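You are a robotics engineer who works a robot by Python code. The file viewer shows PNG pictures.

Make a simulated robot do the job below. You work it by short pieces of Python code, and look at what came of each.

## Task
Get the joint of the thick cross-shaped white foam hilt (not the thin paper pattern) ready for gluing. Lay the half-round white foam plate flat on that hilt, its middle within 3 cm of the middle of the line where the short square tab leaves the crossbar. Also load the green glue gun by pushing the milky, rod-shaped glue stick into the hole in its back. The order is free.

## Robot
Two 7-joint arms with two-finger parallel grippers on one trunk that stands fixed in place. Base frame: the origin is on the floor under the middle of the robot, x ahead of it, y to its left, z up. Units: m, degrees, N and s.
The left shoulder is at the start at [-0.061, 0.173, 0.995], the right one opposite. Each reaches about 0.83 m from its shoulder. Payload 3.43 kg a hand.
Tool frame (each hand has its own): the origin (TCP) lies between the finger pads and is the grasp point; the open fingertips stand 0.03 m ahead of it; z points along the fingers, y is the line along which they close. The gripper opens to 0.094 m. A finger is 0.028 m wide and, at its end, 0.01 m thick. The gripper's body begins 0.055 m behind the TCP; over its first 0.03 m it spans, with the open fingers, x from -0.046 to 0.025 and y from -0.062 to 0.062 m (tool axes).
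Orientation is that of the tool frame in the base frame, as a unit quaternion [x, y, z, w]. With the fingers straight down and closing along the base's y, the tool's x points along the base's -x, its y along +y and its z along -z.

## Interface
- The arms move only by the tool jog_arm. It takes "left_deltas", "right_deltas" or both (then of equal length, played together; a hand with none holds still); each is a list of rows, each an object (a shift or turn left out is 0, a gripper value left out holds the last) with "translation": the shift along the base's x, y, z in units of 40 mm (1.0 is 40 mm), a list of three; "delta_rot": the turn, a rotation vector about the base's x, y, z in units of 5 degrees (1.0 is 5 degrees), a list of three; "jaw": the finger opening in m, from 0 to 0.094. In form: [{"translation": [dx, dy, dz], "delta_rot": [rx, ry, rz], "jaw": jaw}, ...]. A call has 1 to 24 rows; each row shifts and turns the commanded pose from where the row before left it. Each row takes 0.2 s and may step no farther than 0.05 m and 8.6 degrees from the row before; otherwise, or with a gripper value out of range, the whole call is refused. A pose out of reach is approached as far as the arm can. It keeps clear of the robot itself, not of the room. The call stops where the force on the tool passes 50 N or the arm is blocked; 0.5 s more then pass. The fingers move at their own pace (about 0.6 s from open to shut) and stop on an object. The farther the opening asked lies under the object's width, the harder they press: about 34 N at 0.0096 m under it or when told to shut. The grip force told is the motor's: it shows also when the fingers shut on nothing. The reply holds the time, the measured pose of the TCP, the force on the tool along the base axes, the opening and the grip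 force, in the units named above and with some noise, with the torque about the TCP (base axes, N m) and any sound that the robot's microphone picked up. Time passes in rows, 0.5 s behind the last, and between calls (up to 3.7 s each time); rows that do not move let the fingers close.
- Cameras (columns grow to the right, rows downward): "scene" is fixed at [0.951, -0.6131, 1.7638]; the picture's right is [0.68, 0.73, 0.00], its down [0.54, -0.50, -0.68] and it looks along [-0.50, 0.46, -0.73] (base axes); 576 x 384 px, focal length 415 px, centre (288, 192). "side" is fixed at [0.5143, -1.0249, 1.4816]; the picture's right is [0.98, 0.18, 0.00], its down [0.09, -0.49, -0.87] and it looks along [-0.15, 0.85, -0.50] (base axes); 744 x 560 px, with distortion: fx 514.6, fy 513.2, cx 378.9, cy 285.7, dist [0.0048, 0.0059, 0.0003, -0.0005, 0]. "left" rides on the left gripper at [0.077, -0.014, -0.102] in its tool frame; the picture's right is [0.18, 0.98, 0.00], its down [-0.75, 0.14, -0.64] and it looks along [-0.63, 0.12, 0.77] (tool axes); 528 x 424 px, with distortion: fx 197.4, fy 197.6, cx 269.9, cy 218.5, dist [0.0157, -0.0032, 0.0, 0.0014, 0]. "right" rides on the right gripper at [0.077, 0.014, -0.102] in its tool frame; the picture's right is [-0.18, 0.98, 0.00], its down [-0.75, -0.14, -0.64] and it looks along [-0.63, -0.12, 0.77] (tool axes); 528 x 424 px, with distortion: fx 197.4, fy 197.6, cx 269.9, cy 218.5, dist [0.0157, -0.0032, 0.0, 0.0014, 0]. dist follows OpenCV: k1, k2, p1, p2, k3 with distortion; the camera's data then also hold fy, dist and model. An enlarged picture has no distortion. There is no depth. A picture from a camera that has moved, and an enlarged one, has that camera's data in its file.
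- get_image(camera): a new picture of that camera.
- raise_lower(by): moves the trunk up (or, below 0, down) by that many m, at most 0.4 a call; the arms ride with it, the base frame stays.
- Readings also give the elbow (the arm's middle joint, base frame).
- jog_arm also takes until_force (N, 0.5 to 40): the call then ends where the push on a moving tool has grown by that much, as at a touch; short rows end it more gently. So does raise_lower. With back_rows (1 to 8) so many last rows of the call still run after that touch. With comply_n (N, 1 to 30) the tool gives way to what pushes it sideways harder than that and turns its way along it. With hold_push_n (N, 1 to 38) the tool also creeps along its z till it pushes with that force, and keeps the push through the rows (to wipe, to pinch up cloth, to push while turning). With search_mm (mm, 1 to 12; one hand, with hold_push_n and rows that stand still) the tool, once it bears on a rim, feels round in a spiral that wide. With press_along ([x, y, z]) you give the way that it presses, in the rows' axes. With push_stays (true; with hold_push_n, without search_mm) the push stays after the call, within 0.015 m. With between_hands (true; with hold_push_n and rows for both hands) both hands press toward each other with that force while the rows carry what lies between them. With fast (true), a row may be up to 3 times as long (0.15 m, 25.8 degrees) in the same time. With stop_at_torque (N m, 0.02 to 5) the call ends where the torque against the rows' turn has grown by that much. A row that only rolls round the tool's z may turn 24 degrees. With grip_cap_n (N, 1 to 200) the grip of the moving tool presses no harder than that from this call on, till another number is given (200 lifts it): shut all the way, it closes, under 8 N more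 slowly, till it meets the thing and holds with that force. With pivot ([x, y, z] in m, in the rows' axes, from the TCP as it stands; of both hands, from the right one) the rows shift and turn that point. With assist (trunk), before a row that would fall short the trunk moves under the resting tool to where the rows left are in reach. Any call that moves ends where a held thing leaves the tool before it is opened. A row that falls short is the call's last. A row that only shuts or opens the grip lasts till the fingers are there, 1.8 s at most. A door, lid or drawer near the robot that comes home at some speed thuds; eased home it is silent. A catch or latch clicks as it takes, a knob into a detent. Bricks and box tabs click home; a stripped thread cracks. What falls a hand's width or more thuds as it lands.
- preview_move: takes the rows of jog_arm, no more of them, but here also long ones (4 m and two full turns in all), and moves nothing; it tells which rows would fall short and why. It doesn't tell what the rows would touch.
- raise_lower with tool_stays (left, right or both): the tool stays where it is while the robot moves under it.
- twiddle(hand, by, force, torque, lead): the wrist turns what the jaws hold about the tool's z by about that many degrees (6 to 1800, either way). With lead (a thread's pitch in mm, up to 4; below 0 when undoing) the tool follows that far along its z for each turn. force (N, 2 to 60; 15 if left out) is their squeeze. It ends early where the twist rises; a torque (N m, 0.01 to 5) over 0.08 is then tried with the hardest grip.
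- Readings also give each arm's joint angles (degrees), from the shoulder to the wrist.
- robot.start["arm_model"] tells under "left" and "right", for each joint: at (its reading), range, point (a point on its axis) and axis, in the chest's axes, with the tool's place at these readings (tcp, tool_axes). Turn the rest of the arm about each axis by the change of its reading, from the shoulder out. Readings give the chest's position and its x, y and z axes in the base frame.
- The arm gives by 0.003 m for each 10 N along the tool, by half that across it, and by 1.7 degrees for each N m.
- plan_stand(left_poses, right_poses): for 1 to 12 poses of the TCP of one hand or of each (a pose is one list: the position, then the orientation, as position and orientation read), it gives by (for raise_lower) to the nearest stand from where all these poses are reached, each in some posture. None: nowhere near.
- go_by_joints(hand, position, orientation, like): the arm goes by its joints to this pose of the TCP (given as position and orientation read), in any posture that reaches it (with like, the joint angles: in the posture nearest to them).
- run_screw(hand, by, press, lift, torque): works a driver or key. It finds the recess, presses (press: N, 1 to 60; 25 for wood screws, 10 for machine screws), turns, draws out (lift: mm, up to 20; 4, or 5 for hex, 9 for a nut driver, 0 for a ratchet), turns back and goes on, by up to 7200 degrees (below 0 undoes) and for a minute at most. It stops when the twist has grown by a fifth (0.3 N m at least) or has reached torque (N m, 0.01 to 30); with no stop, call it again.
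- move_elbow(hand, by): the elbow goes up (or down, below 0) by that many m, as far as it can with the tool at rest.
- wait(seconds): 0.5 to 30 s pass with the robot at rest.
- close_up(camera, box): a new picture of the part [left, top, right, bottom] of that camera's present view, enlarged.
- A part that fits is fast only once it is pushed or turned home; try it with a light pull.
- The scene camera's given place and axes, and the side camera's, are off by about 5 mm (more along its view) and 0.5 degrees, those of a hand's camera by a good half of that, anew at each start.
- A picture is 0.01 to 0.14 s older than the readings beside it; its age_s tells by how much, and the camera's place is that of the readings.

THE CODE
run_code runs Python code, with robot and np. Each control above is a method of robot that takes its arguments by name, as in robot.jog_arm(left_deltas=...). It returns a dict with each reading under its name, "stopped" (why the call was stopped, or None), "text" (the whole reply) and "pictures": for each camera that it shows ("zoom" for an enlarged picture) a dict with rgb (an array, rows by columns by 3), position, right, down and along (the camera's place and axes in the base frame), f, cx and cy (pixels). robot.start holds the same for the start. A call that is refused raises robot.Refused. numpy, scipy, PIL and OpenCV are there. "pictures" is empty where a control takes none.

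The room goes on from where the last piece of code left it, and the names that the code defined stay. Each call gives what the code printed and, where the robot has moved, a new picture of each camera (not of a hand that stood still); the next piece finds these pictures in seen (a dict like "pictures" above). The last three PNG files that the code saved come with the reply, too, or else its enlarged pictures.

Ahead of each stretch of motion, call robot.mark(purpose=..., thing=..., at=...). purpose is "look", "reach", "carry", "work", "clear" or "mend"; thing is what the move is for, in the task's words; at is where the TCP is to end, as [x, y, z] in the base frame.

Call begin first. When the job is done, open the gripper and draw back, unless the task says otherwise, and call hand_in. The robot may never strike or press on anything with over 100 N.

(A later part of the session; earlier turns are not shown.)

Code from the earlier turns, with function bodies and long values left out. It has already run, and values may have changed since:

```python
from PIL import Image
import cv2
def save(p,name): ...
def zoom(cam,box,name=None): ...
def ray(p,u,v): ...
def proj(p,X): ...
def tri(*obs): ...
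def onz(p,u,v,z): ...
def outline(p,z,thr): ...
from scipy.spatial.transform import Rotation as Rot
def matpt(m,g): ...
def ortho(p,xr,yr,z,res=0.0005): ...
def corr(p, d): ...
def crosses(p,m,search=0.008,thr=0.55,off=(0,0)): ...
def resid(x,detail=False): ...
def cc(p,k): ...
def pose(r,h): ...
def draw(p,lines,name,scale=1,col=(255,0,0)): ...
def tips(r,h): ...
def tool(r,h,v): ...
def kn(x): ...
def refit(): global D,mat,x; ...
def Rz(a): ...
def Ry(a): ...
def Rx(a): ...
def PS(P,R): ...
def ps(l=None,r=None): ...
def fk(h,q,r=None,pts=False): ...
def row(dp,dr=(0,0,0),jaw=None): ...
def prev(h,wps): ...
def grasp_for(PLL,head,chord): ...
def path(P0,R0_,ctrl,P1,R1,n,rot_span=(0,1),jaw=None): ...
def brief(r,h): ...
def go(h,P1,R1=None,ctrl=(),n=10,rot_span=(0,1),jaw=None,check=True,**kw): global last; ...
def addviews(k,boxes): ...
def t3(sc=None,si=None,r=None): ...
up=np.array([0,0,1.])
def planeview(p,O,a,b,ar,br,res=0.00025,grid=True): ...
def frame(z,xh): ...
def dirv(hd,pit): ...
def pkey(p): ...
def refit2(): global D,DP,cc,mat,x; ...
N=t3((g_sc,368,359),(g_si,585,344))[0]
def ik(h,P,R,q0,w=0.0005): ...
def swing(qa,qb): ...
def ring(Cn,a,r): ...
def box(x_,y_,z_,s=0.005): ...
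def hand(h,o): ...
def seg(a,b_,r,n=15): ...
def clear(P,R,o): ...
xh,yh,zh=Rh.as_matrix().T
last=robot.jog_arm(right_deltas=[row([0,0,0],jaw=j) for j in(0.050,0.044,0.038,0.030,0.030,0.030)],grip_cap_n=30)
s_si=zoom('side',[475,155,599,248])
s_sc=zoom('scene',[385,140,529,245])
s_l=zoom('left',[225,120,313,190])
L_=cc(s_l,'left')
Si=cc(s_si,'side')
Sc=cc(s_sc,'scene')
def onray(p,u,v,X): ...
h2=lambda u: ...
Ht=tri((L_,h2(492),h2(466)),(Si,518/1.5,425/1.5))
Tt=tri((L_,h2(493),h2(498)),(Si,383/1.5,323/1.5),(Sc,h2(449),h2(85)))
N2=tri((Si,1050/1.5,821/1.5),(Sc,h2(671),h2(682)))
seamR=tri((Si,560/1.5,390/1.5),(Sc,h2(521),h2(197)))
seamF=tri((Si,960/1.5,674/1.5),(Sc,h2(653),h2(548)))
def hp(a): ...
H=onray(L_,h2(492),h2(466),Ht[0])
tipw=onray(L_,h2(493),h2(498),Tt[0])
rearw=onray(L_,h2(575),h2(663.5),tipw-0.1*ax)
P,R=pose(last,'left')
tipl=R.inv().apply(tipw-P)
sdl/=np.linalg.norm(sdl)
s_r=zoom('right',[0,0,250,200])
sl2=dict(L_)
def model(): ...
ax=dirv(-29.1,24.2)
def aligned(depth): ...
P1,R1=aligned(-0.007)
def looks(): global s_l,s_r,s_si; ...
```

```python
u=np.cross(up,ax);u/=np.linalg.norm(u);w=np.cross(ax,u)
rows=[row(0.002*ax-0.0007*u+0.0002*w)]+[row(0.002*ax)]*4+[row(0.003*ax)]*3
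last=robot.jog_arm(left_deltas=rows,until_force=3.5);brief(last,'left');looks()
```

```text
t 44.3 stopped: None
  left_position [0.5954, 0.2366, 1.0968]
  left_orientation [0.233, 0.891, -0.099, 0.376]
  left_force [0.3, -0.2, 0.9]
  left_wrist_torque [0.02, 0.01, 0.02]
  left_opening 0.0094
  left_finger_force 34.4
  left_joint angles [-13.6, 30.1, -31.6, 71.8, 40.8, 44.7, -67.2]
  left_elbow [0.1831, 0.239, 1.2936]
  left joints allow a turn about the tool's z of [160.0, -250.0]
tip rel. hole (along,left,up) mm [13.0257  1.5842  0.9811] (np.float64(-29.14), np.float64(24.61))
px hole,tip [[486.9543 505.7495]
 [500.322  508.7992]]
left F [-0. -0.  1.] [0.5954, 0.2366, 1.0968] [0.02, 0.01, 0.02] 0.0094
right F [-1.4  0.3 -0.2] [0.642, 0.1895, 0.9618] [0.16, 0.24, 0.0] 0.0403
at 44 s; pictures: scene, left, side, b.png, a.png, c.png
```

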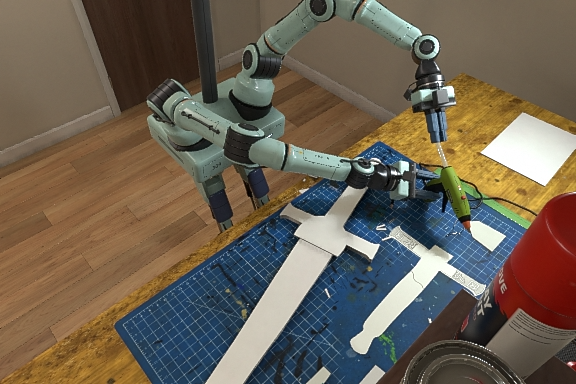

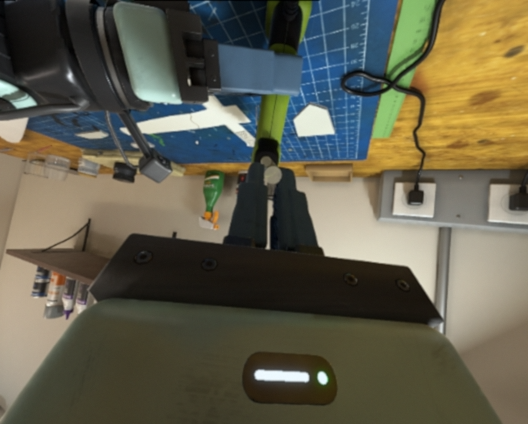

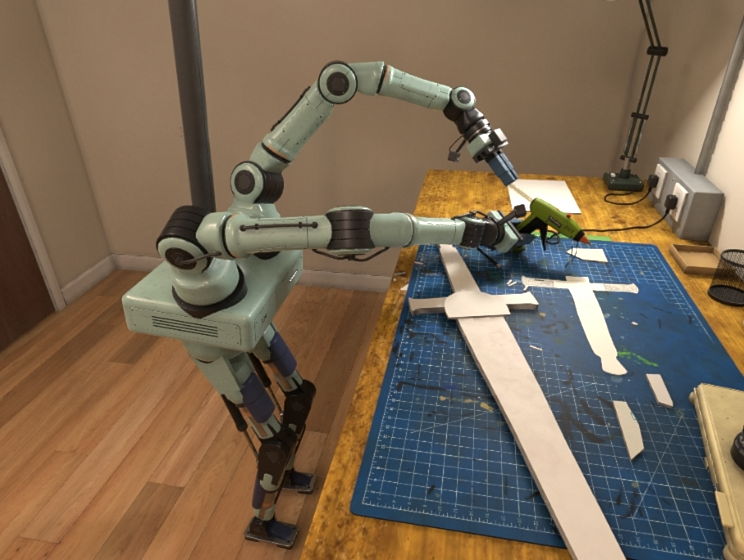

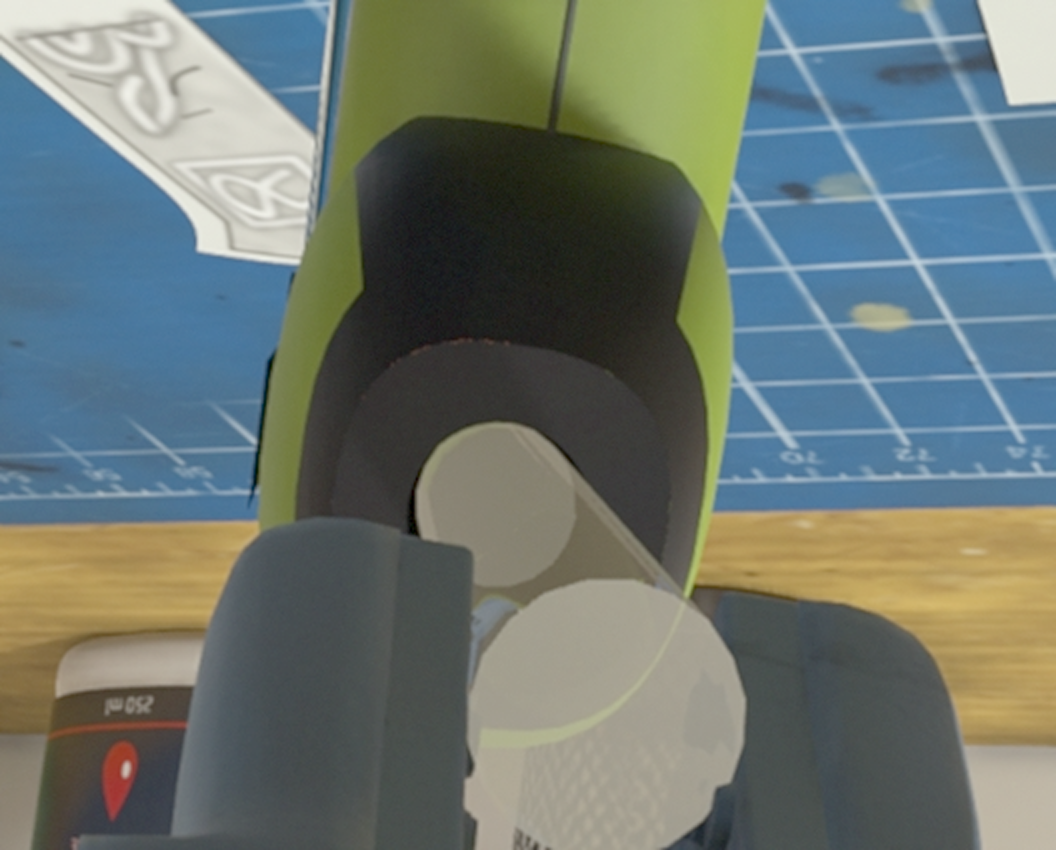

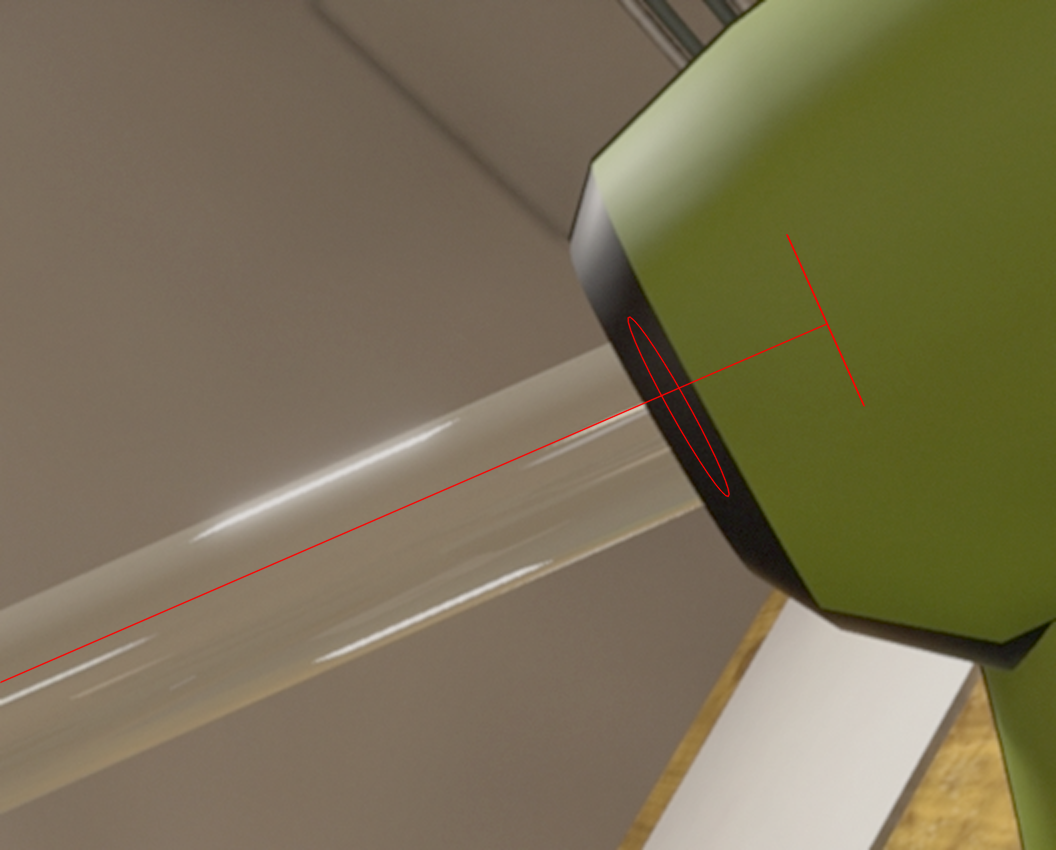

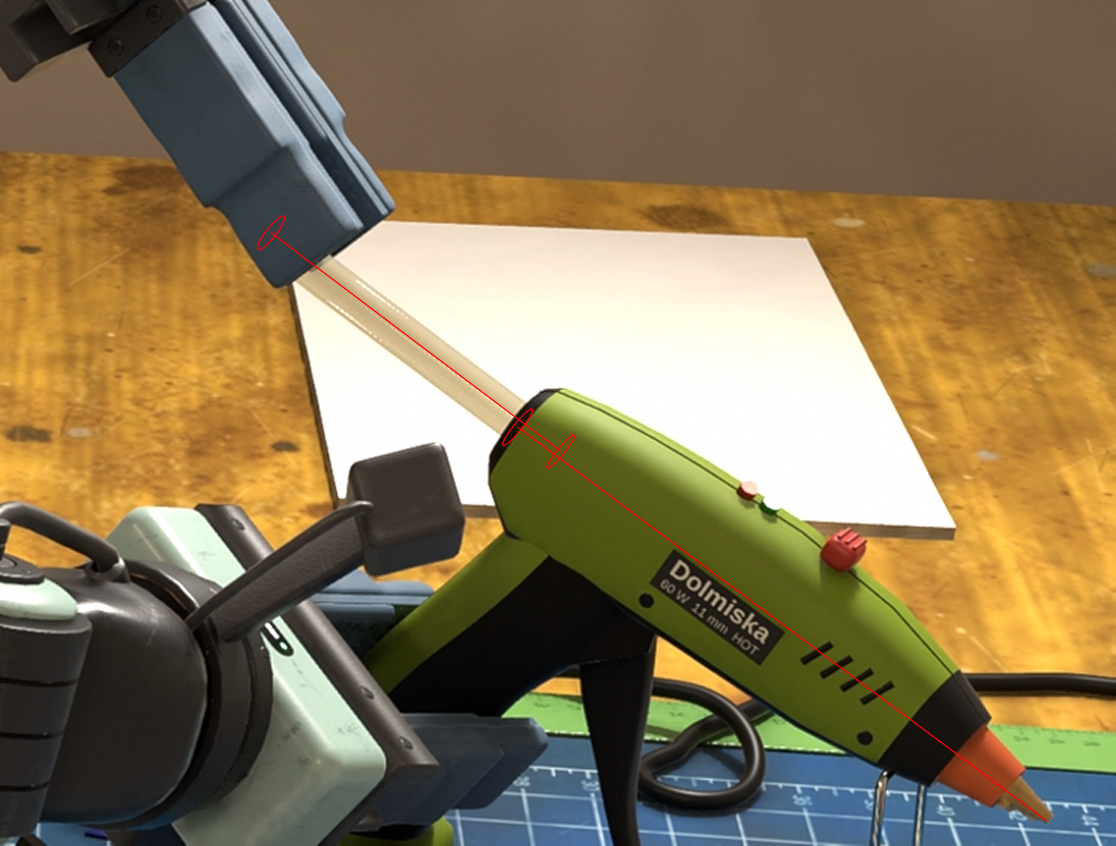

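```python
rows=[row(0.003*ax-0.00003*w)]*20
last=robot.jog_arm(left_deltas=rows,until_force=6);brief(last,'left');looks()
```

```text
t 47.7 stopped: stopped in row 15 (left hand): the force on the tool changed by as much as was asked; the commanded pose now lies on the row's line, as far along as the tool got
  left_position [0.6225, 0.2201, 1.0812]
  left_orientation [0.234, 0.89, -0.1, 0.377]
  left_force [-0.1, -0.4, 1.3]
  left_wrist_torque [-0.09, -0.04, -0.01]
  left_opening 0.0094
  left_finger_force 34.0
  left_joint angles [-12.3, 36.2, -30.4, 64.8, 41.6, 45.0, -64.9]
  left_elbow [0.2029, 0.2297, 1.2723]
  left joints allow a turn about the tool's z of [160.0, -250.0]
  stopped in row 15 (left hand) the force on the tool changed by as much as was asked; the commanded pose now lies on the row's line, as far along as the tool got
tip rel. hole (along,left,up) mm [48.3976  0.0688  0.0532] (np.float64(-29.31), np.float64(24.44))
px hole,tip [[516.0523 562.7304]
 [485.8539 491.292 ]]
left F [-0.4 -0.4  1.2] [0.6225, 0.2201, 1.0812] [-0.09, -0.04, -0.01] 0.0094
right F [0.4 0.8 0.7] [0.6436, 0.187, 0.9618] [0.03, 0.01, -0.05] 0.0403
at 48 s; pictures: scene, left, side, b.png, a.png, c.png
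```

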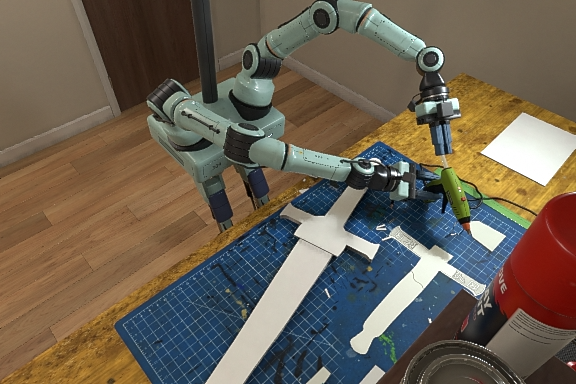

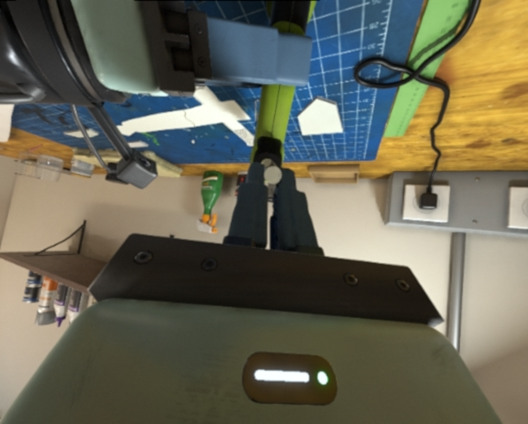

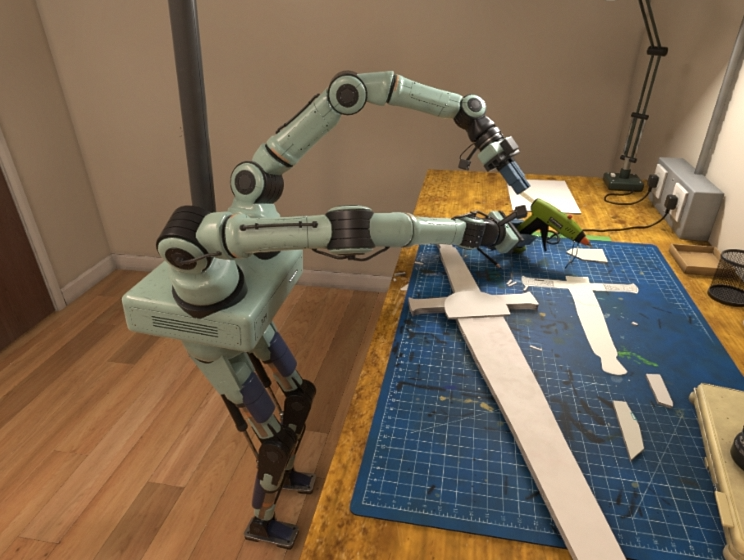

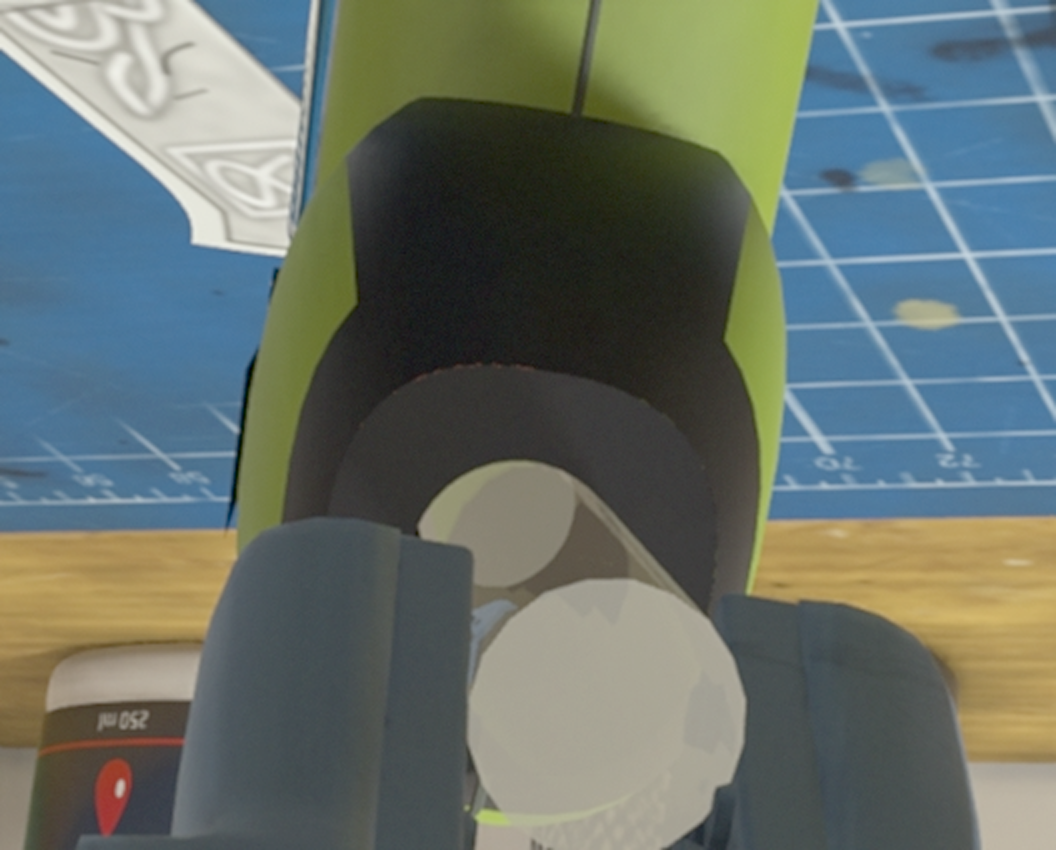

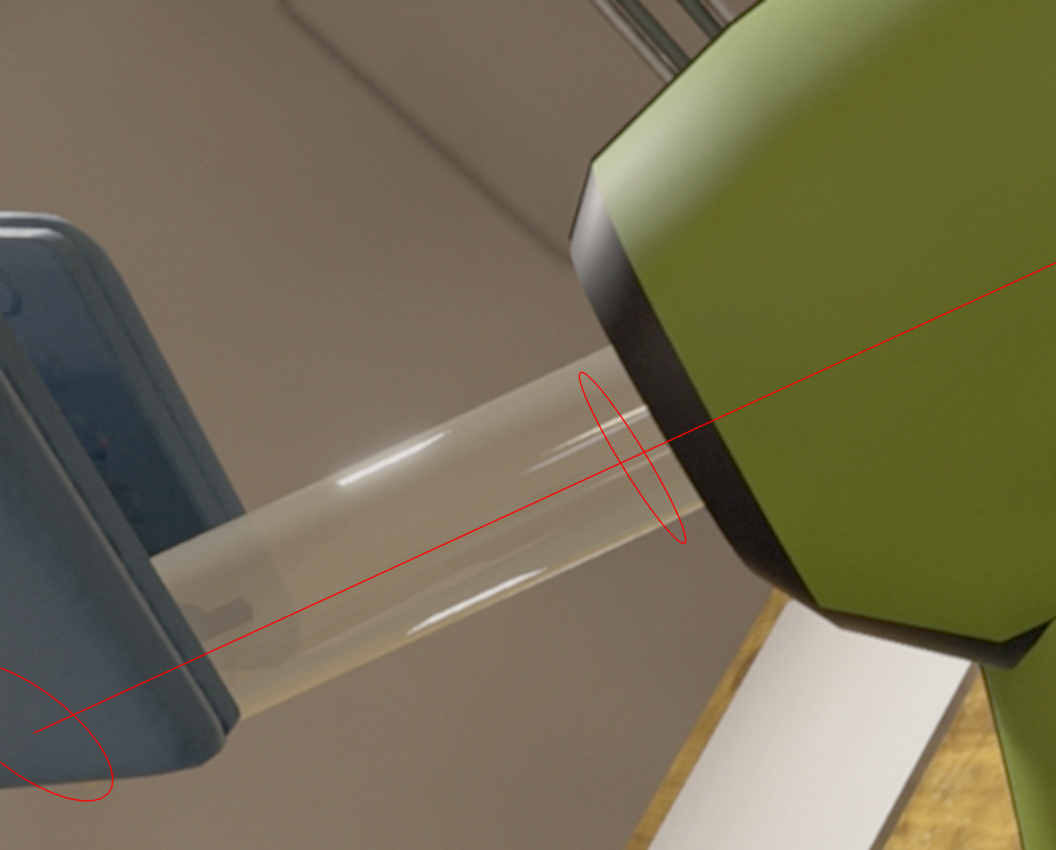

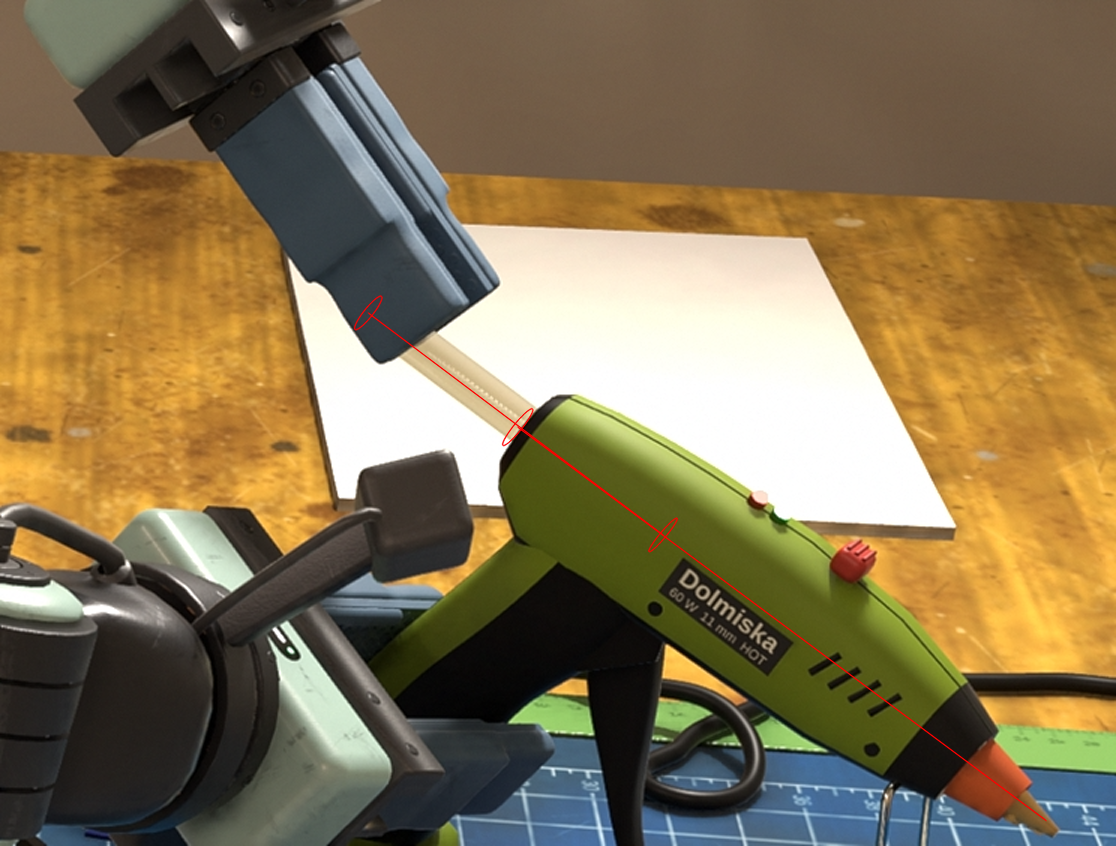

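```python
Pr0=np.array([0.642,0.1895,0.9618]);Rr0=Rot.from_quat([0.786,0.144,0.463,-0.384]);Hl=Rr0.inv().apply(H-Pr0)
def depth():
    P,R=pose(last,'left');print('depth mm',(P+R.apply(tipl)-tool(last,'right',Hl))@ax*1000)
depth()
rows=[row(0.0015*ax)]*7+[row([0,0,0])]*2
last=robot.jog_arm(left_deltas=rows,until_force=18);brief(last,'left');looks();depth()
```

```text
depth mm 44.86946652402505
t 49.7 stopped: None
  left_position [0.6271, 0.218, 1.0828]
  left_orientation [0.235, 0.891, -0.102, 0.376]
  left_force [-11.3, 2.3, 8.3]
  left_mean force [-11.14, 2.66, 8.79]
  left_wrist_torque [-0.08, 0.13, -0.15]
  left_opening 0.0094
  left_finger_force 33.6
  left_joint angles [-11.9, 37.3, -30.3, 63.0, 41.4, 45.8, -64.1]
  left_elbow [0.2074, 0.2296, 1.268]
  right_mean force [11.44, -0.21, 0.12]
  left joints allow a turn about the tool's z of [150.0, -240.0]
tip rel. hole (along,left,up) mm [52.2996 -0.023   3.3819] (np.float64(-29.57), np.float64(24.55))
px hole,tip [[537.2195 532.4109]
 [493.4272 512.7231]]
left F [-13.7  -3.1   3.5] [0.6271, 0.218, 1.0828] [-0.08, 0.13, -0.15] 0.0094
right F [9.2 5.4 4.2] [0.6464, 0.184, 0.9611] [0.18, 0.17, 0.13] 0.0403
depth mm 44.208483918037764
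at 50 s; pictures: scene, left, side, b.png, a.png, c.png
```

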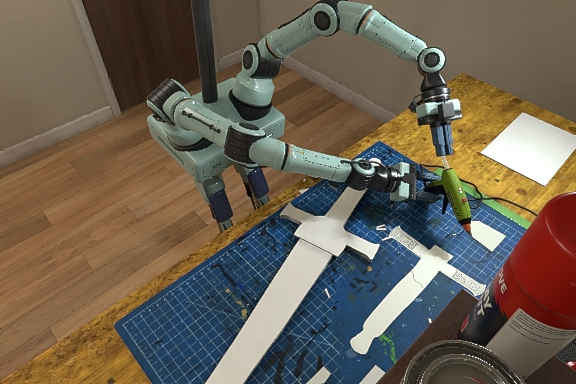

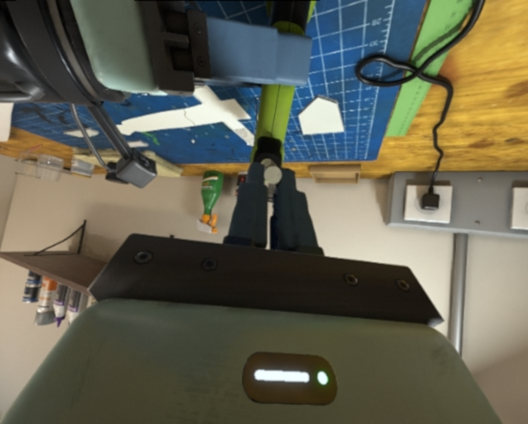

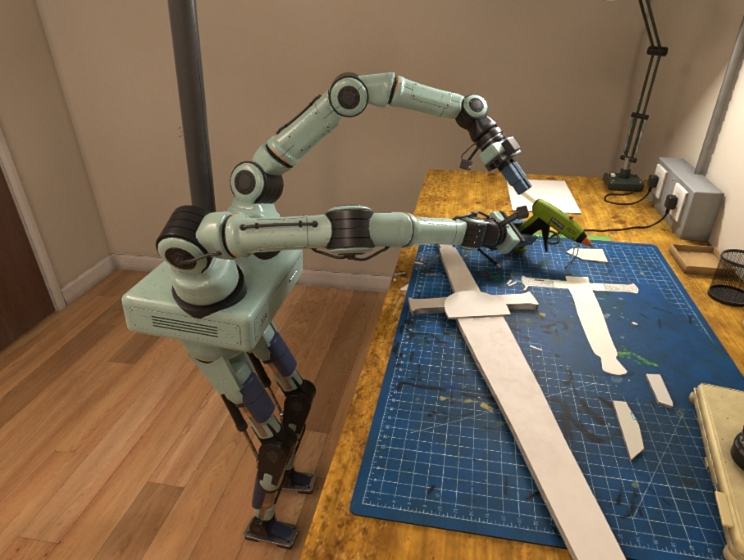

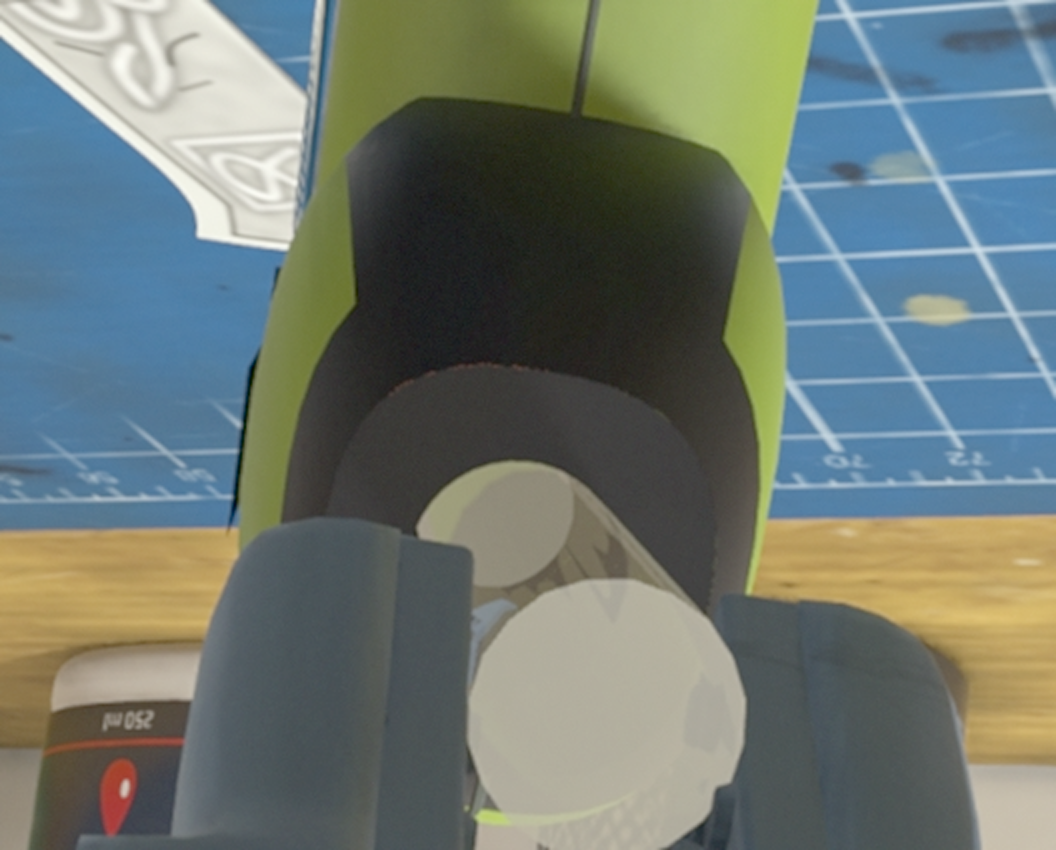

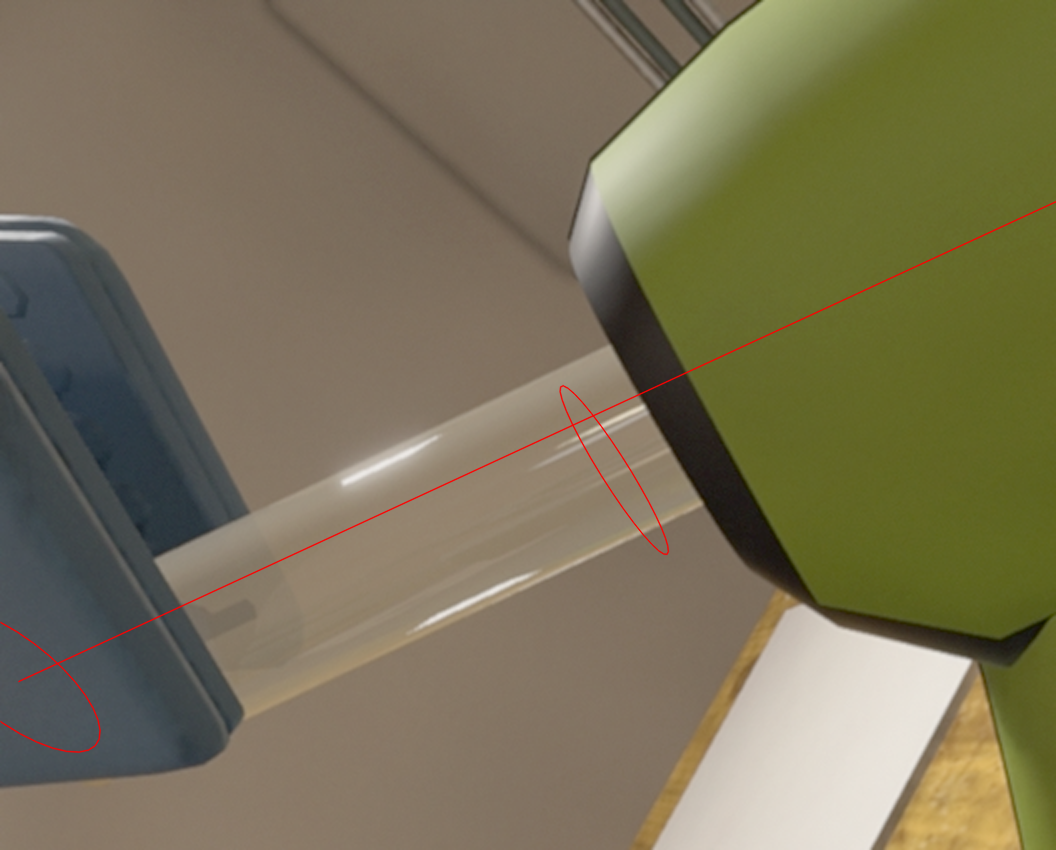

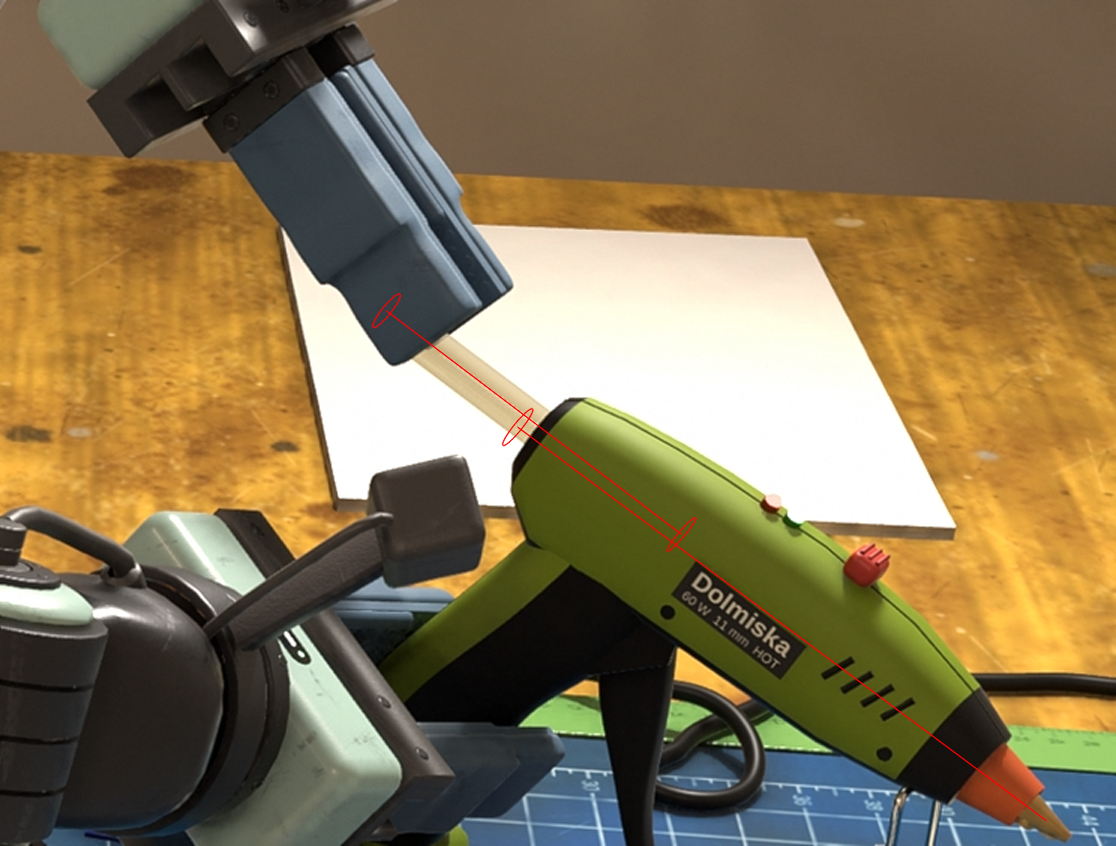

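```python
rows=[row(-0.003*ax)]*3+[row(-0.002*ax)]*3+[row([0,0,0])]*3
last=robot.jog_arm(left_deltas=rows);brief(last,'left');looks();depth()
```

```text
t 51.6 stopped: None
  left_position [0.6197, 0.2233, 1.0822]
  left_orientation [0.233, 0.89, -0.1, 0.378]
  left_force [3.6, 0.2, -0.8]
  left_mean force [3.84, -0.43, -0.81]
  left_wrist_torque [0.0, -0.11, 0.08]
  left_opening 0.0094
  left_finger_force 33.5
  left_joint angles [-12.2, 35.4, -30.1, 66.0, 41.3, 44.4, -65.2]
  left_elbow [0.2019, 0.2327, 1.2779]
  right_mean force [-3.33, -0.58, 0.2]
  left joints allow a turn about the tool's z of [160.0, -250.0]
tip rel. hole (along,left,up) mm [44.3779  1.6637 -0.4605] (np.float64(-29.2), np.float64(24.33))
px hole,tip [[513.8361 555.1375]
 [508.7873 487.253 ]]
left F [3.6 1.5 0.7] [0.6197, 0.2233, 1.0822] [0.0, -0.11, 0.08] 0.0094
right F [-2.5 -2.1 -0.9] [0.6407, 0.1892, 0.9615] [0.02, -0.18, 0.04] 0.0405
depth mm 44.507463845839204
at 52 s; pictures: scene, right, left, side, b.png, a.png, c.png
```

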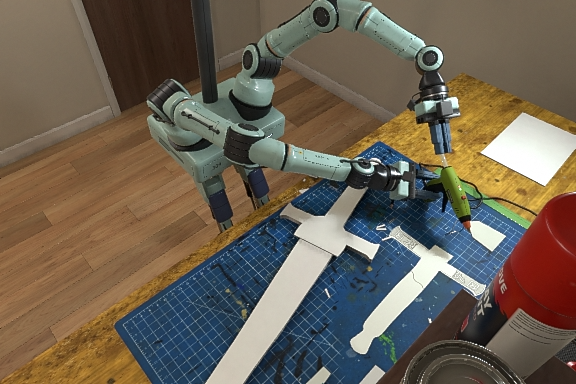

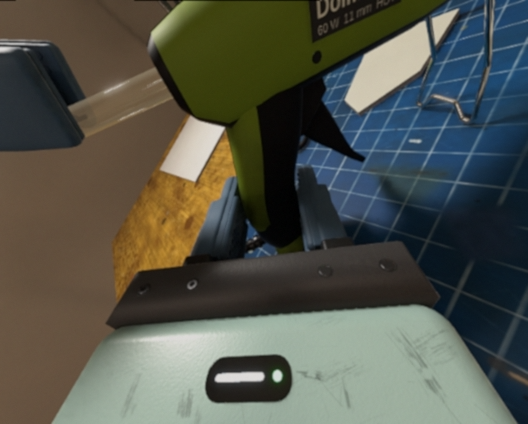

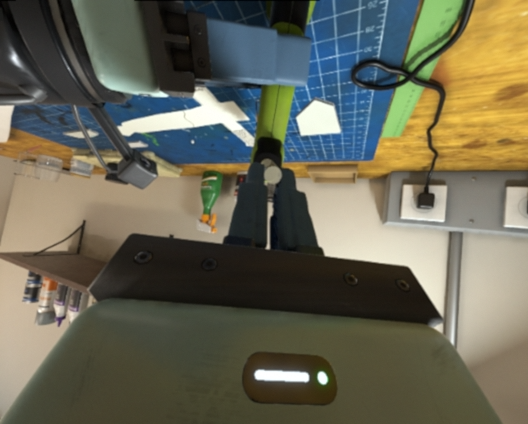

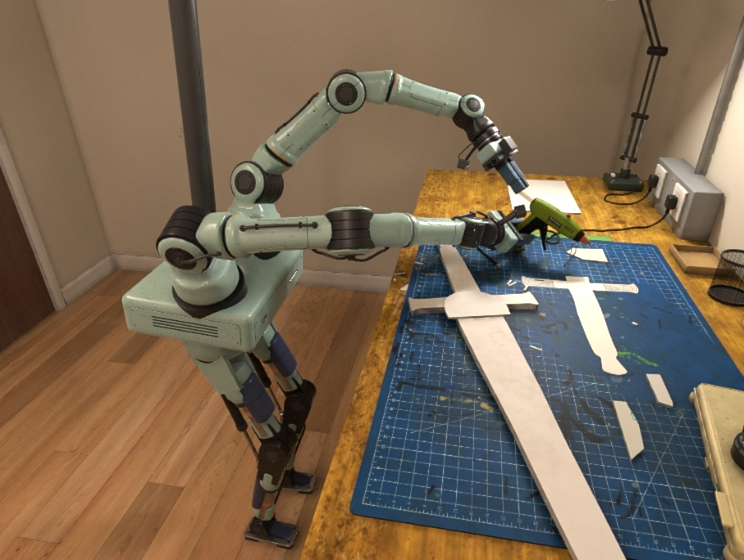

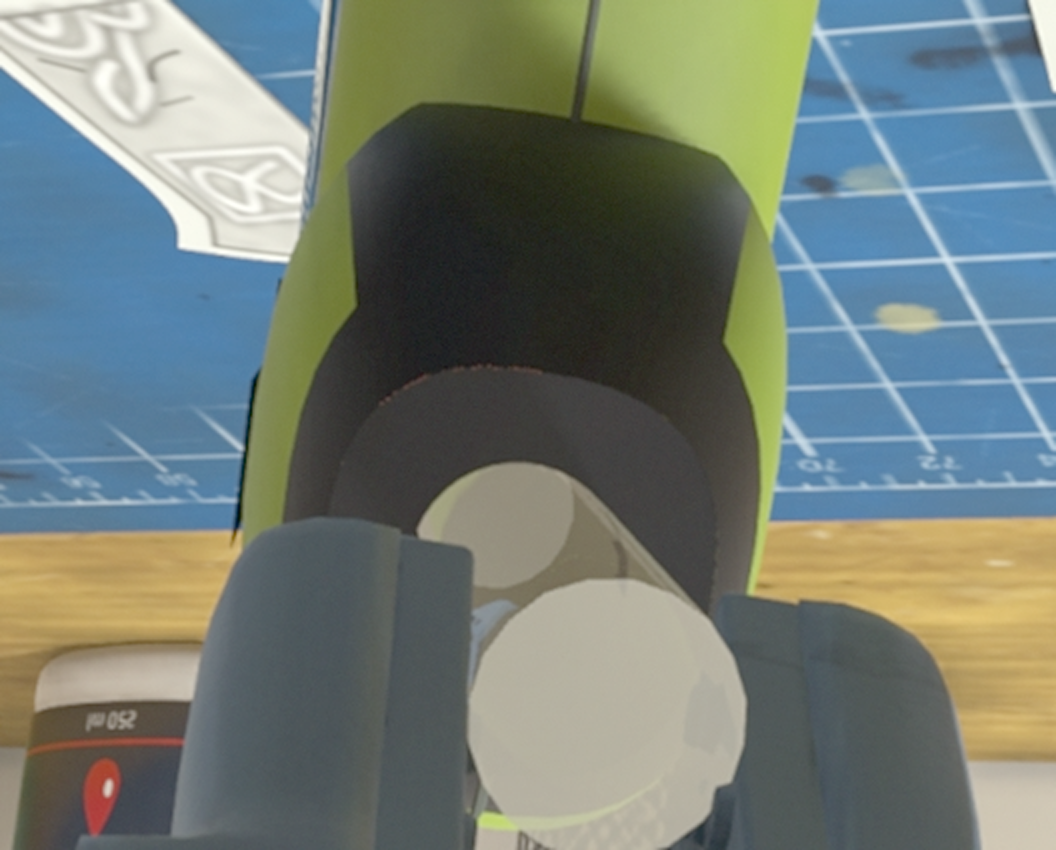

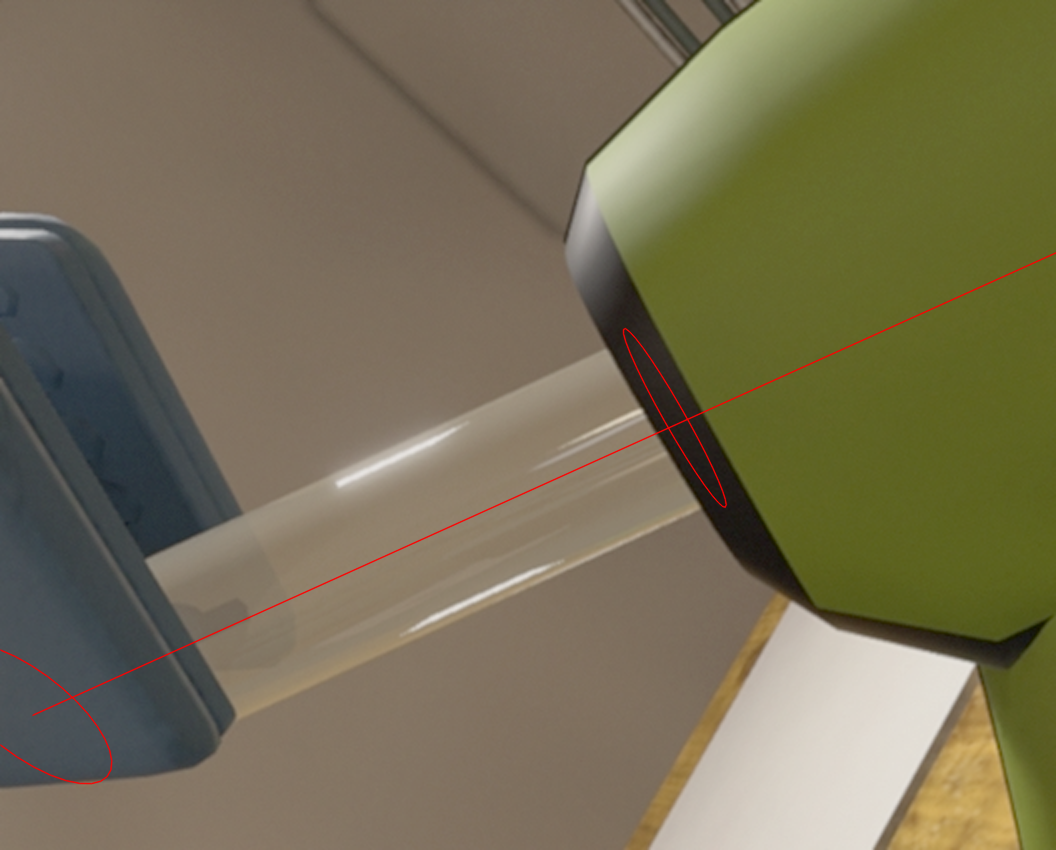

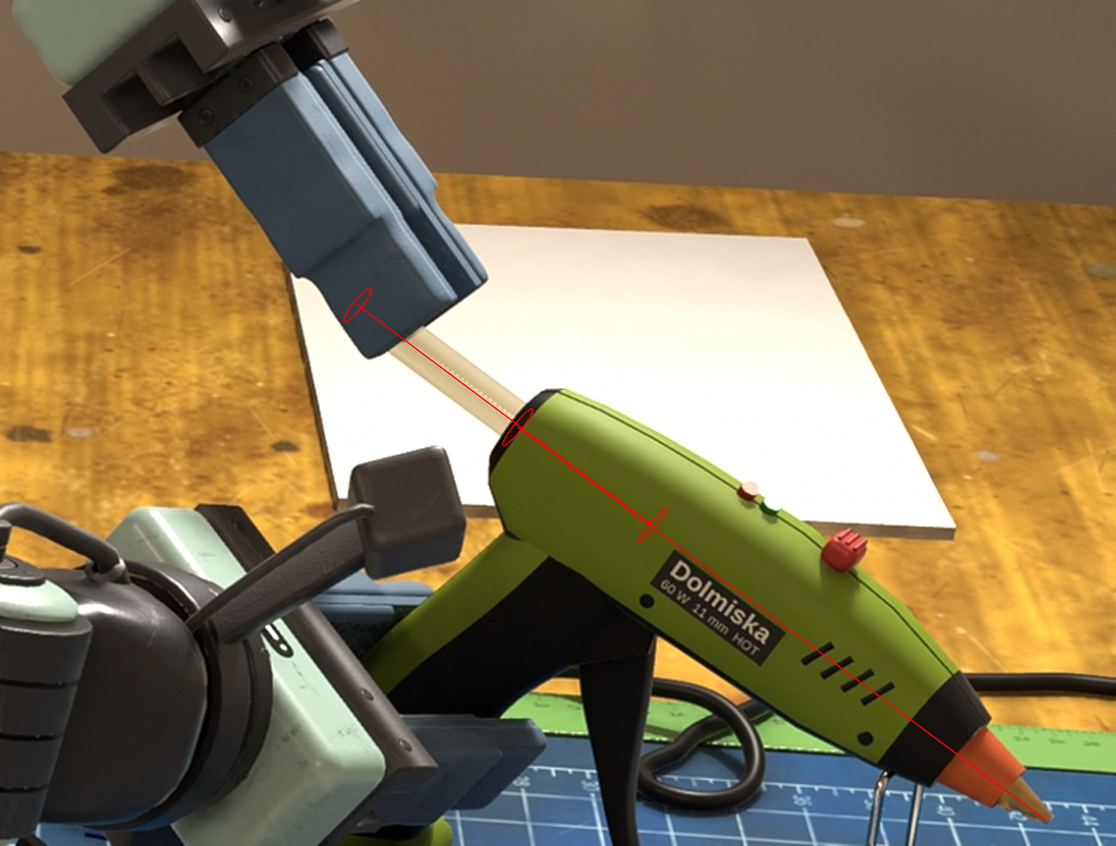

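```python
P,R=pose(last,'left');Pe=P-0.11*ax+[0,0,0.02]
robot.mark(purpose='clear',thing='glue stick',at=list(map(float,Pe)))
rows=[row([0,0,0],jaw=0.04)]+path(P,R,[P-0.06*ax],Pe,R,7,jaw=0.07)
print(robot.preview_move(left_deltas=rows)['text'])
last=robot.jog_arm(left_deltas=rows);brief(last,'left')
P,R=pose(last,'right');Pe=P-0.11*zh+[0,0,0.02]
robot.mark(purpose='clear',thing='green glue gun',at=list(map(float,Pe)))
rows=[row([0,0,0],jaw=j) for j in(0.040,0.046,0.057)]+path(P,R,[P-0.07*zh],Pe,R,9)
t=robot.preview_move(right_deltas=rows)['text'];print(t)
if 'every row' in t and last['stopped'] is None:
    last=robot.jog_arm(right_deltas=rows);brief(last,'right')
a=zoom('side',[480,165,620,270],'a.png');c=zoom('scene',[385,140,529,245],'c.png');b=zoom('side',[400,250,550,363],'b.png')
```

```text
every row is in reach
t 54.0 stopped: None
  left_position [0.5308, 0.2717, 1.1479]
  left_orientation [0.232, 0.89, -0.1, 0.379]
  left_force [0.4, -0.7, 0.2]
  left_wrist_torque [0.03, 0.03, -0.02]
  left_opening 0.0705
  left_finger_force 0.1
  left_joint angles [-15.8, 16.2, -32.9, 81.0, 33.2, 47.3, -65.7]
  left_elbow [0.1152, 0.2675, 1.3324]
  left joints allow a turn about the tool's z of [110.0, -250.0]
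every row is in reach
t 57.3 stopped: None
  right_position [0.5742, 0.1072, 1.0113]
  right_orientation [0.788, 0.137, 0.459, -0.387]
  right_force [-0.1, -0.1, -0.5]
  right_wrist_torque [-0.02, -0.02, 0.01]
  right_opening 0.0573
  right_finger_force 0.2
  right_joint angles [18.8, 64.1, 59.4, 88.7, -141.4, 10.4, -81.5]
  right_elbow [0.2723, -0.2808, 1.123]
  right joints allow a turn about the tool's z of [330.0, -110.0]
at 57 s; pictures: scene, right, left, side, a.png, c.png, b.png
```

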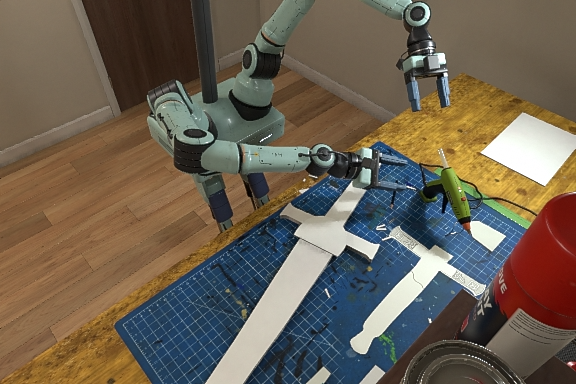

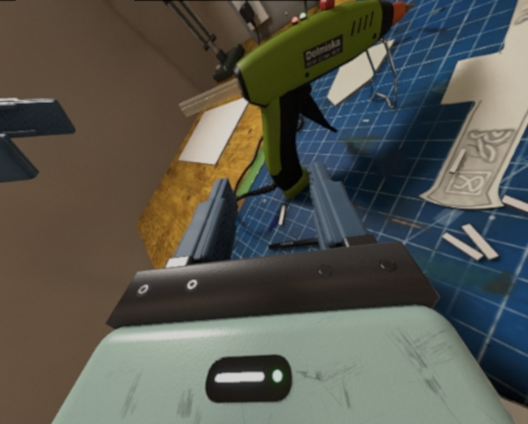

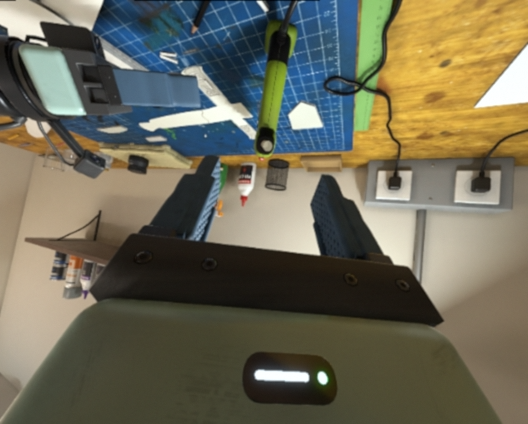

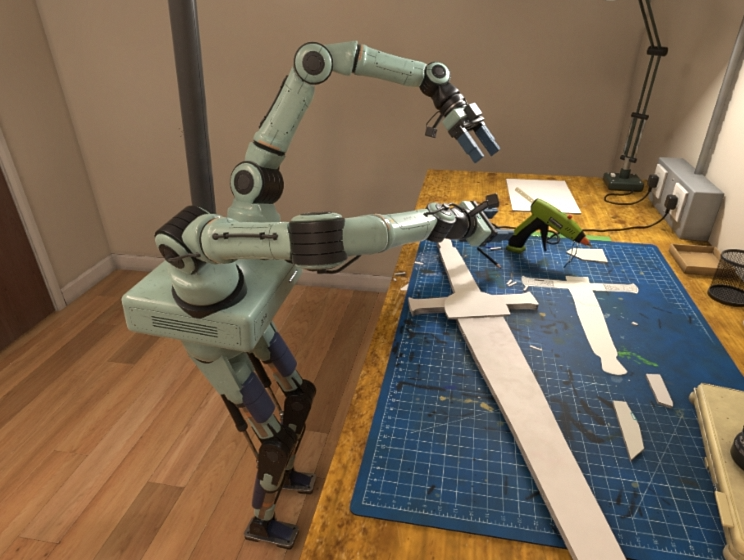

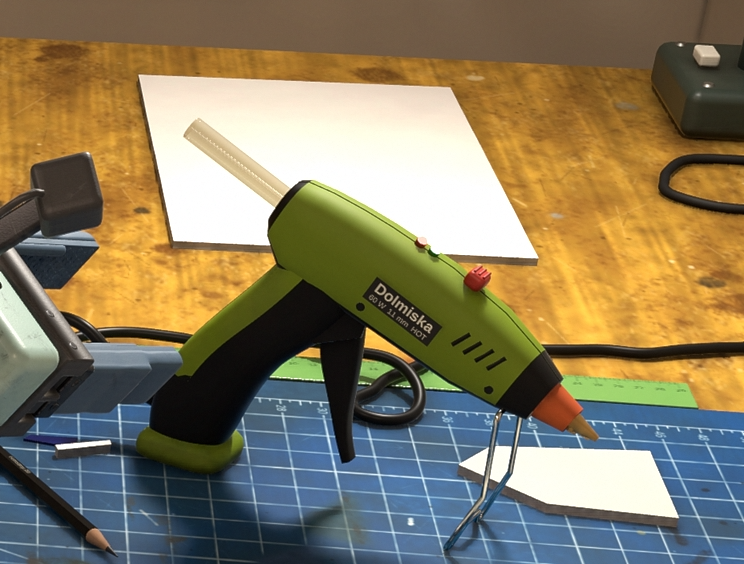

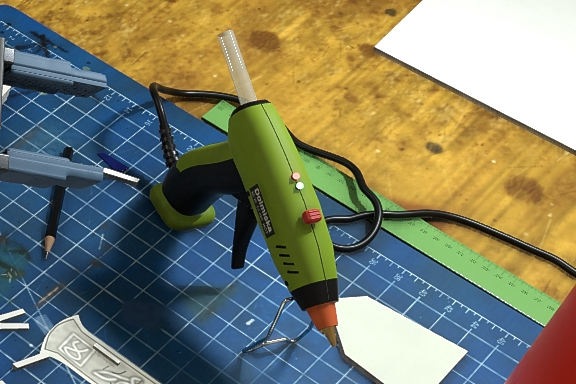

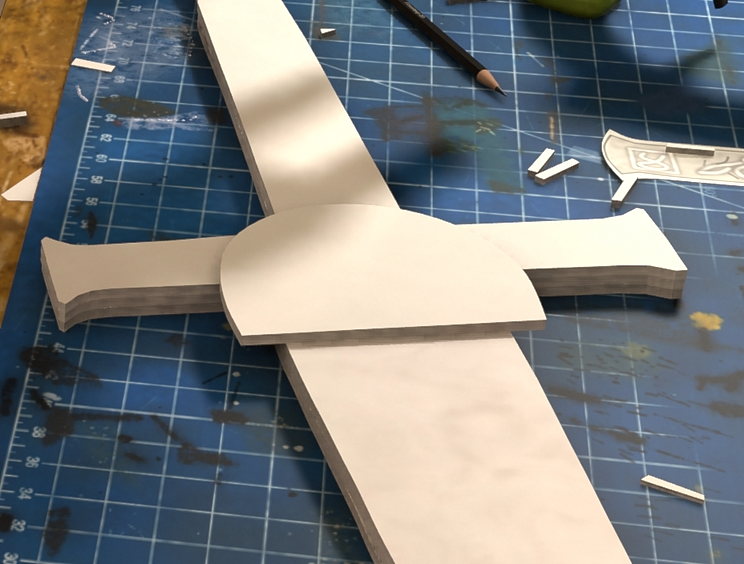

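```python
E=t3((c,226,33),(a,193,129));Nn=t3((c,335,347),(a,597,438))
print(E,Nn,'gun moved mm',np.linalg.norm(Nn[0]-N)*1000,'depth mm',(0.1-(np.linalg.norm(Nn[0]-E[0])-0.172))*1000)
```

```text
(array([0.6227, 0.2202, 1.0605]), [0.7, 0.7]) (array([0.802 , 0.119 , 0.9649]), [0.4, 0.4]) gun moved mm 0.9999966418494438 depth mm 44.99326545676146
at 57 s; pictures: none, as the robot has not moved
```

Request:
hand_in()

```text
Handed in.
```

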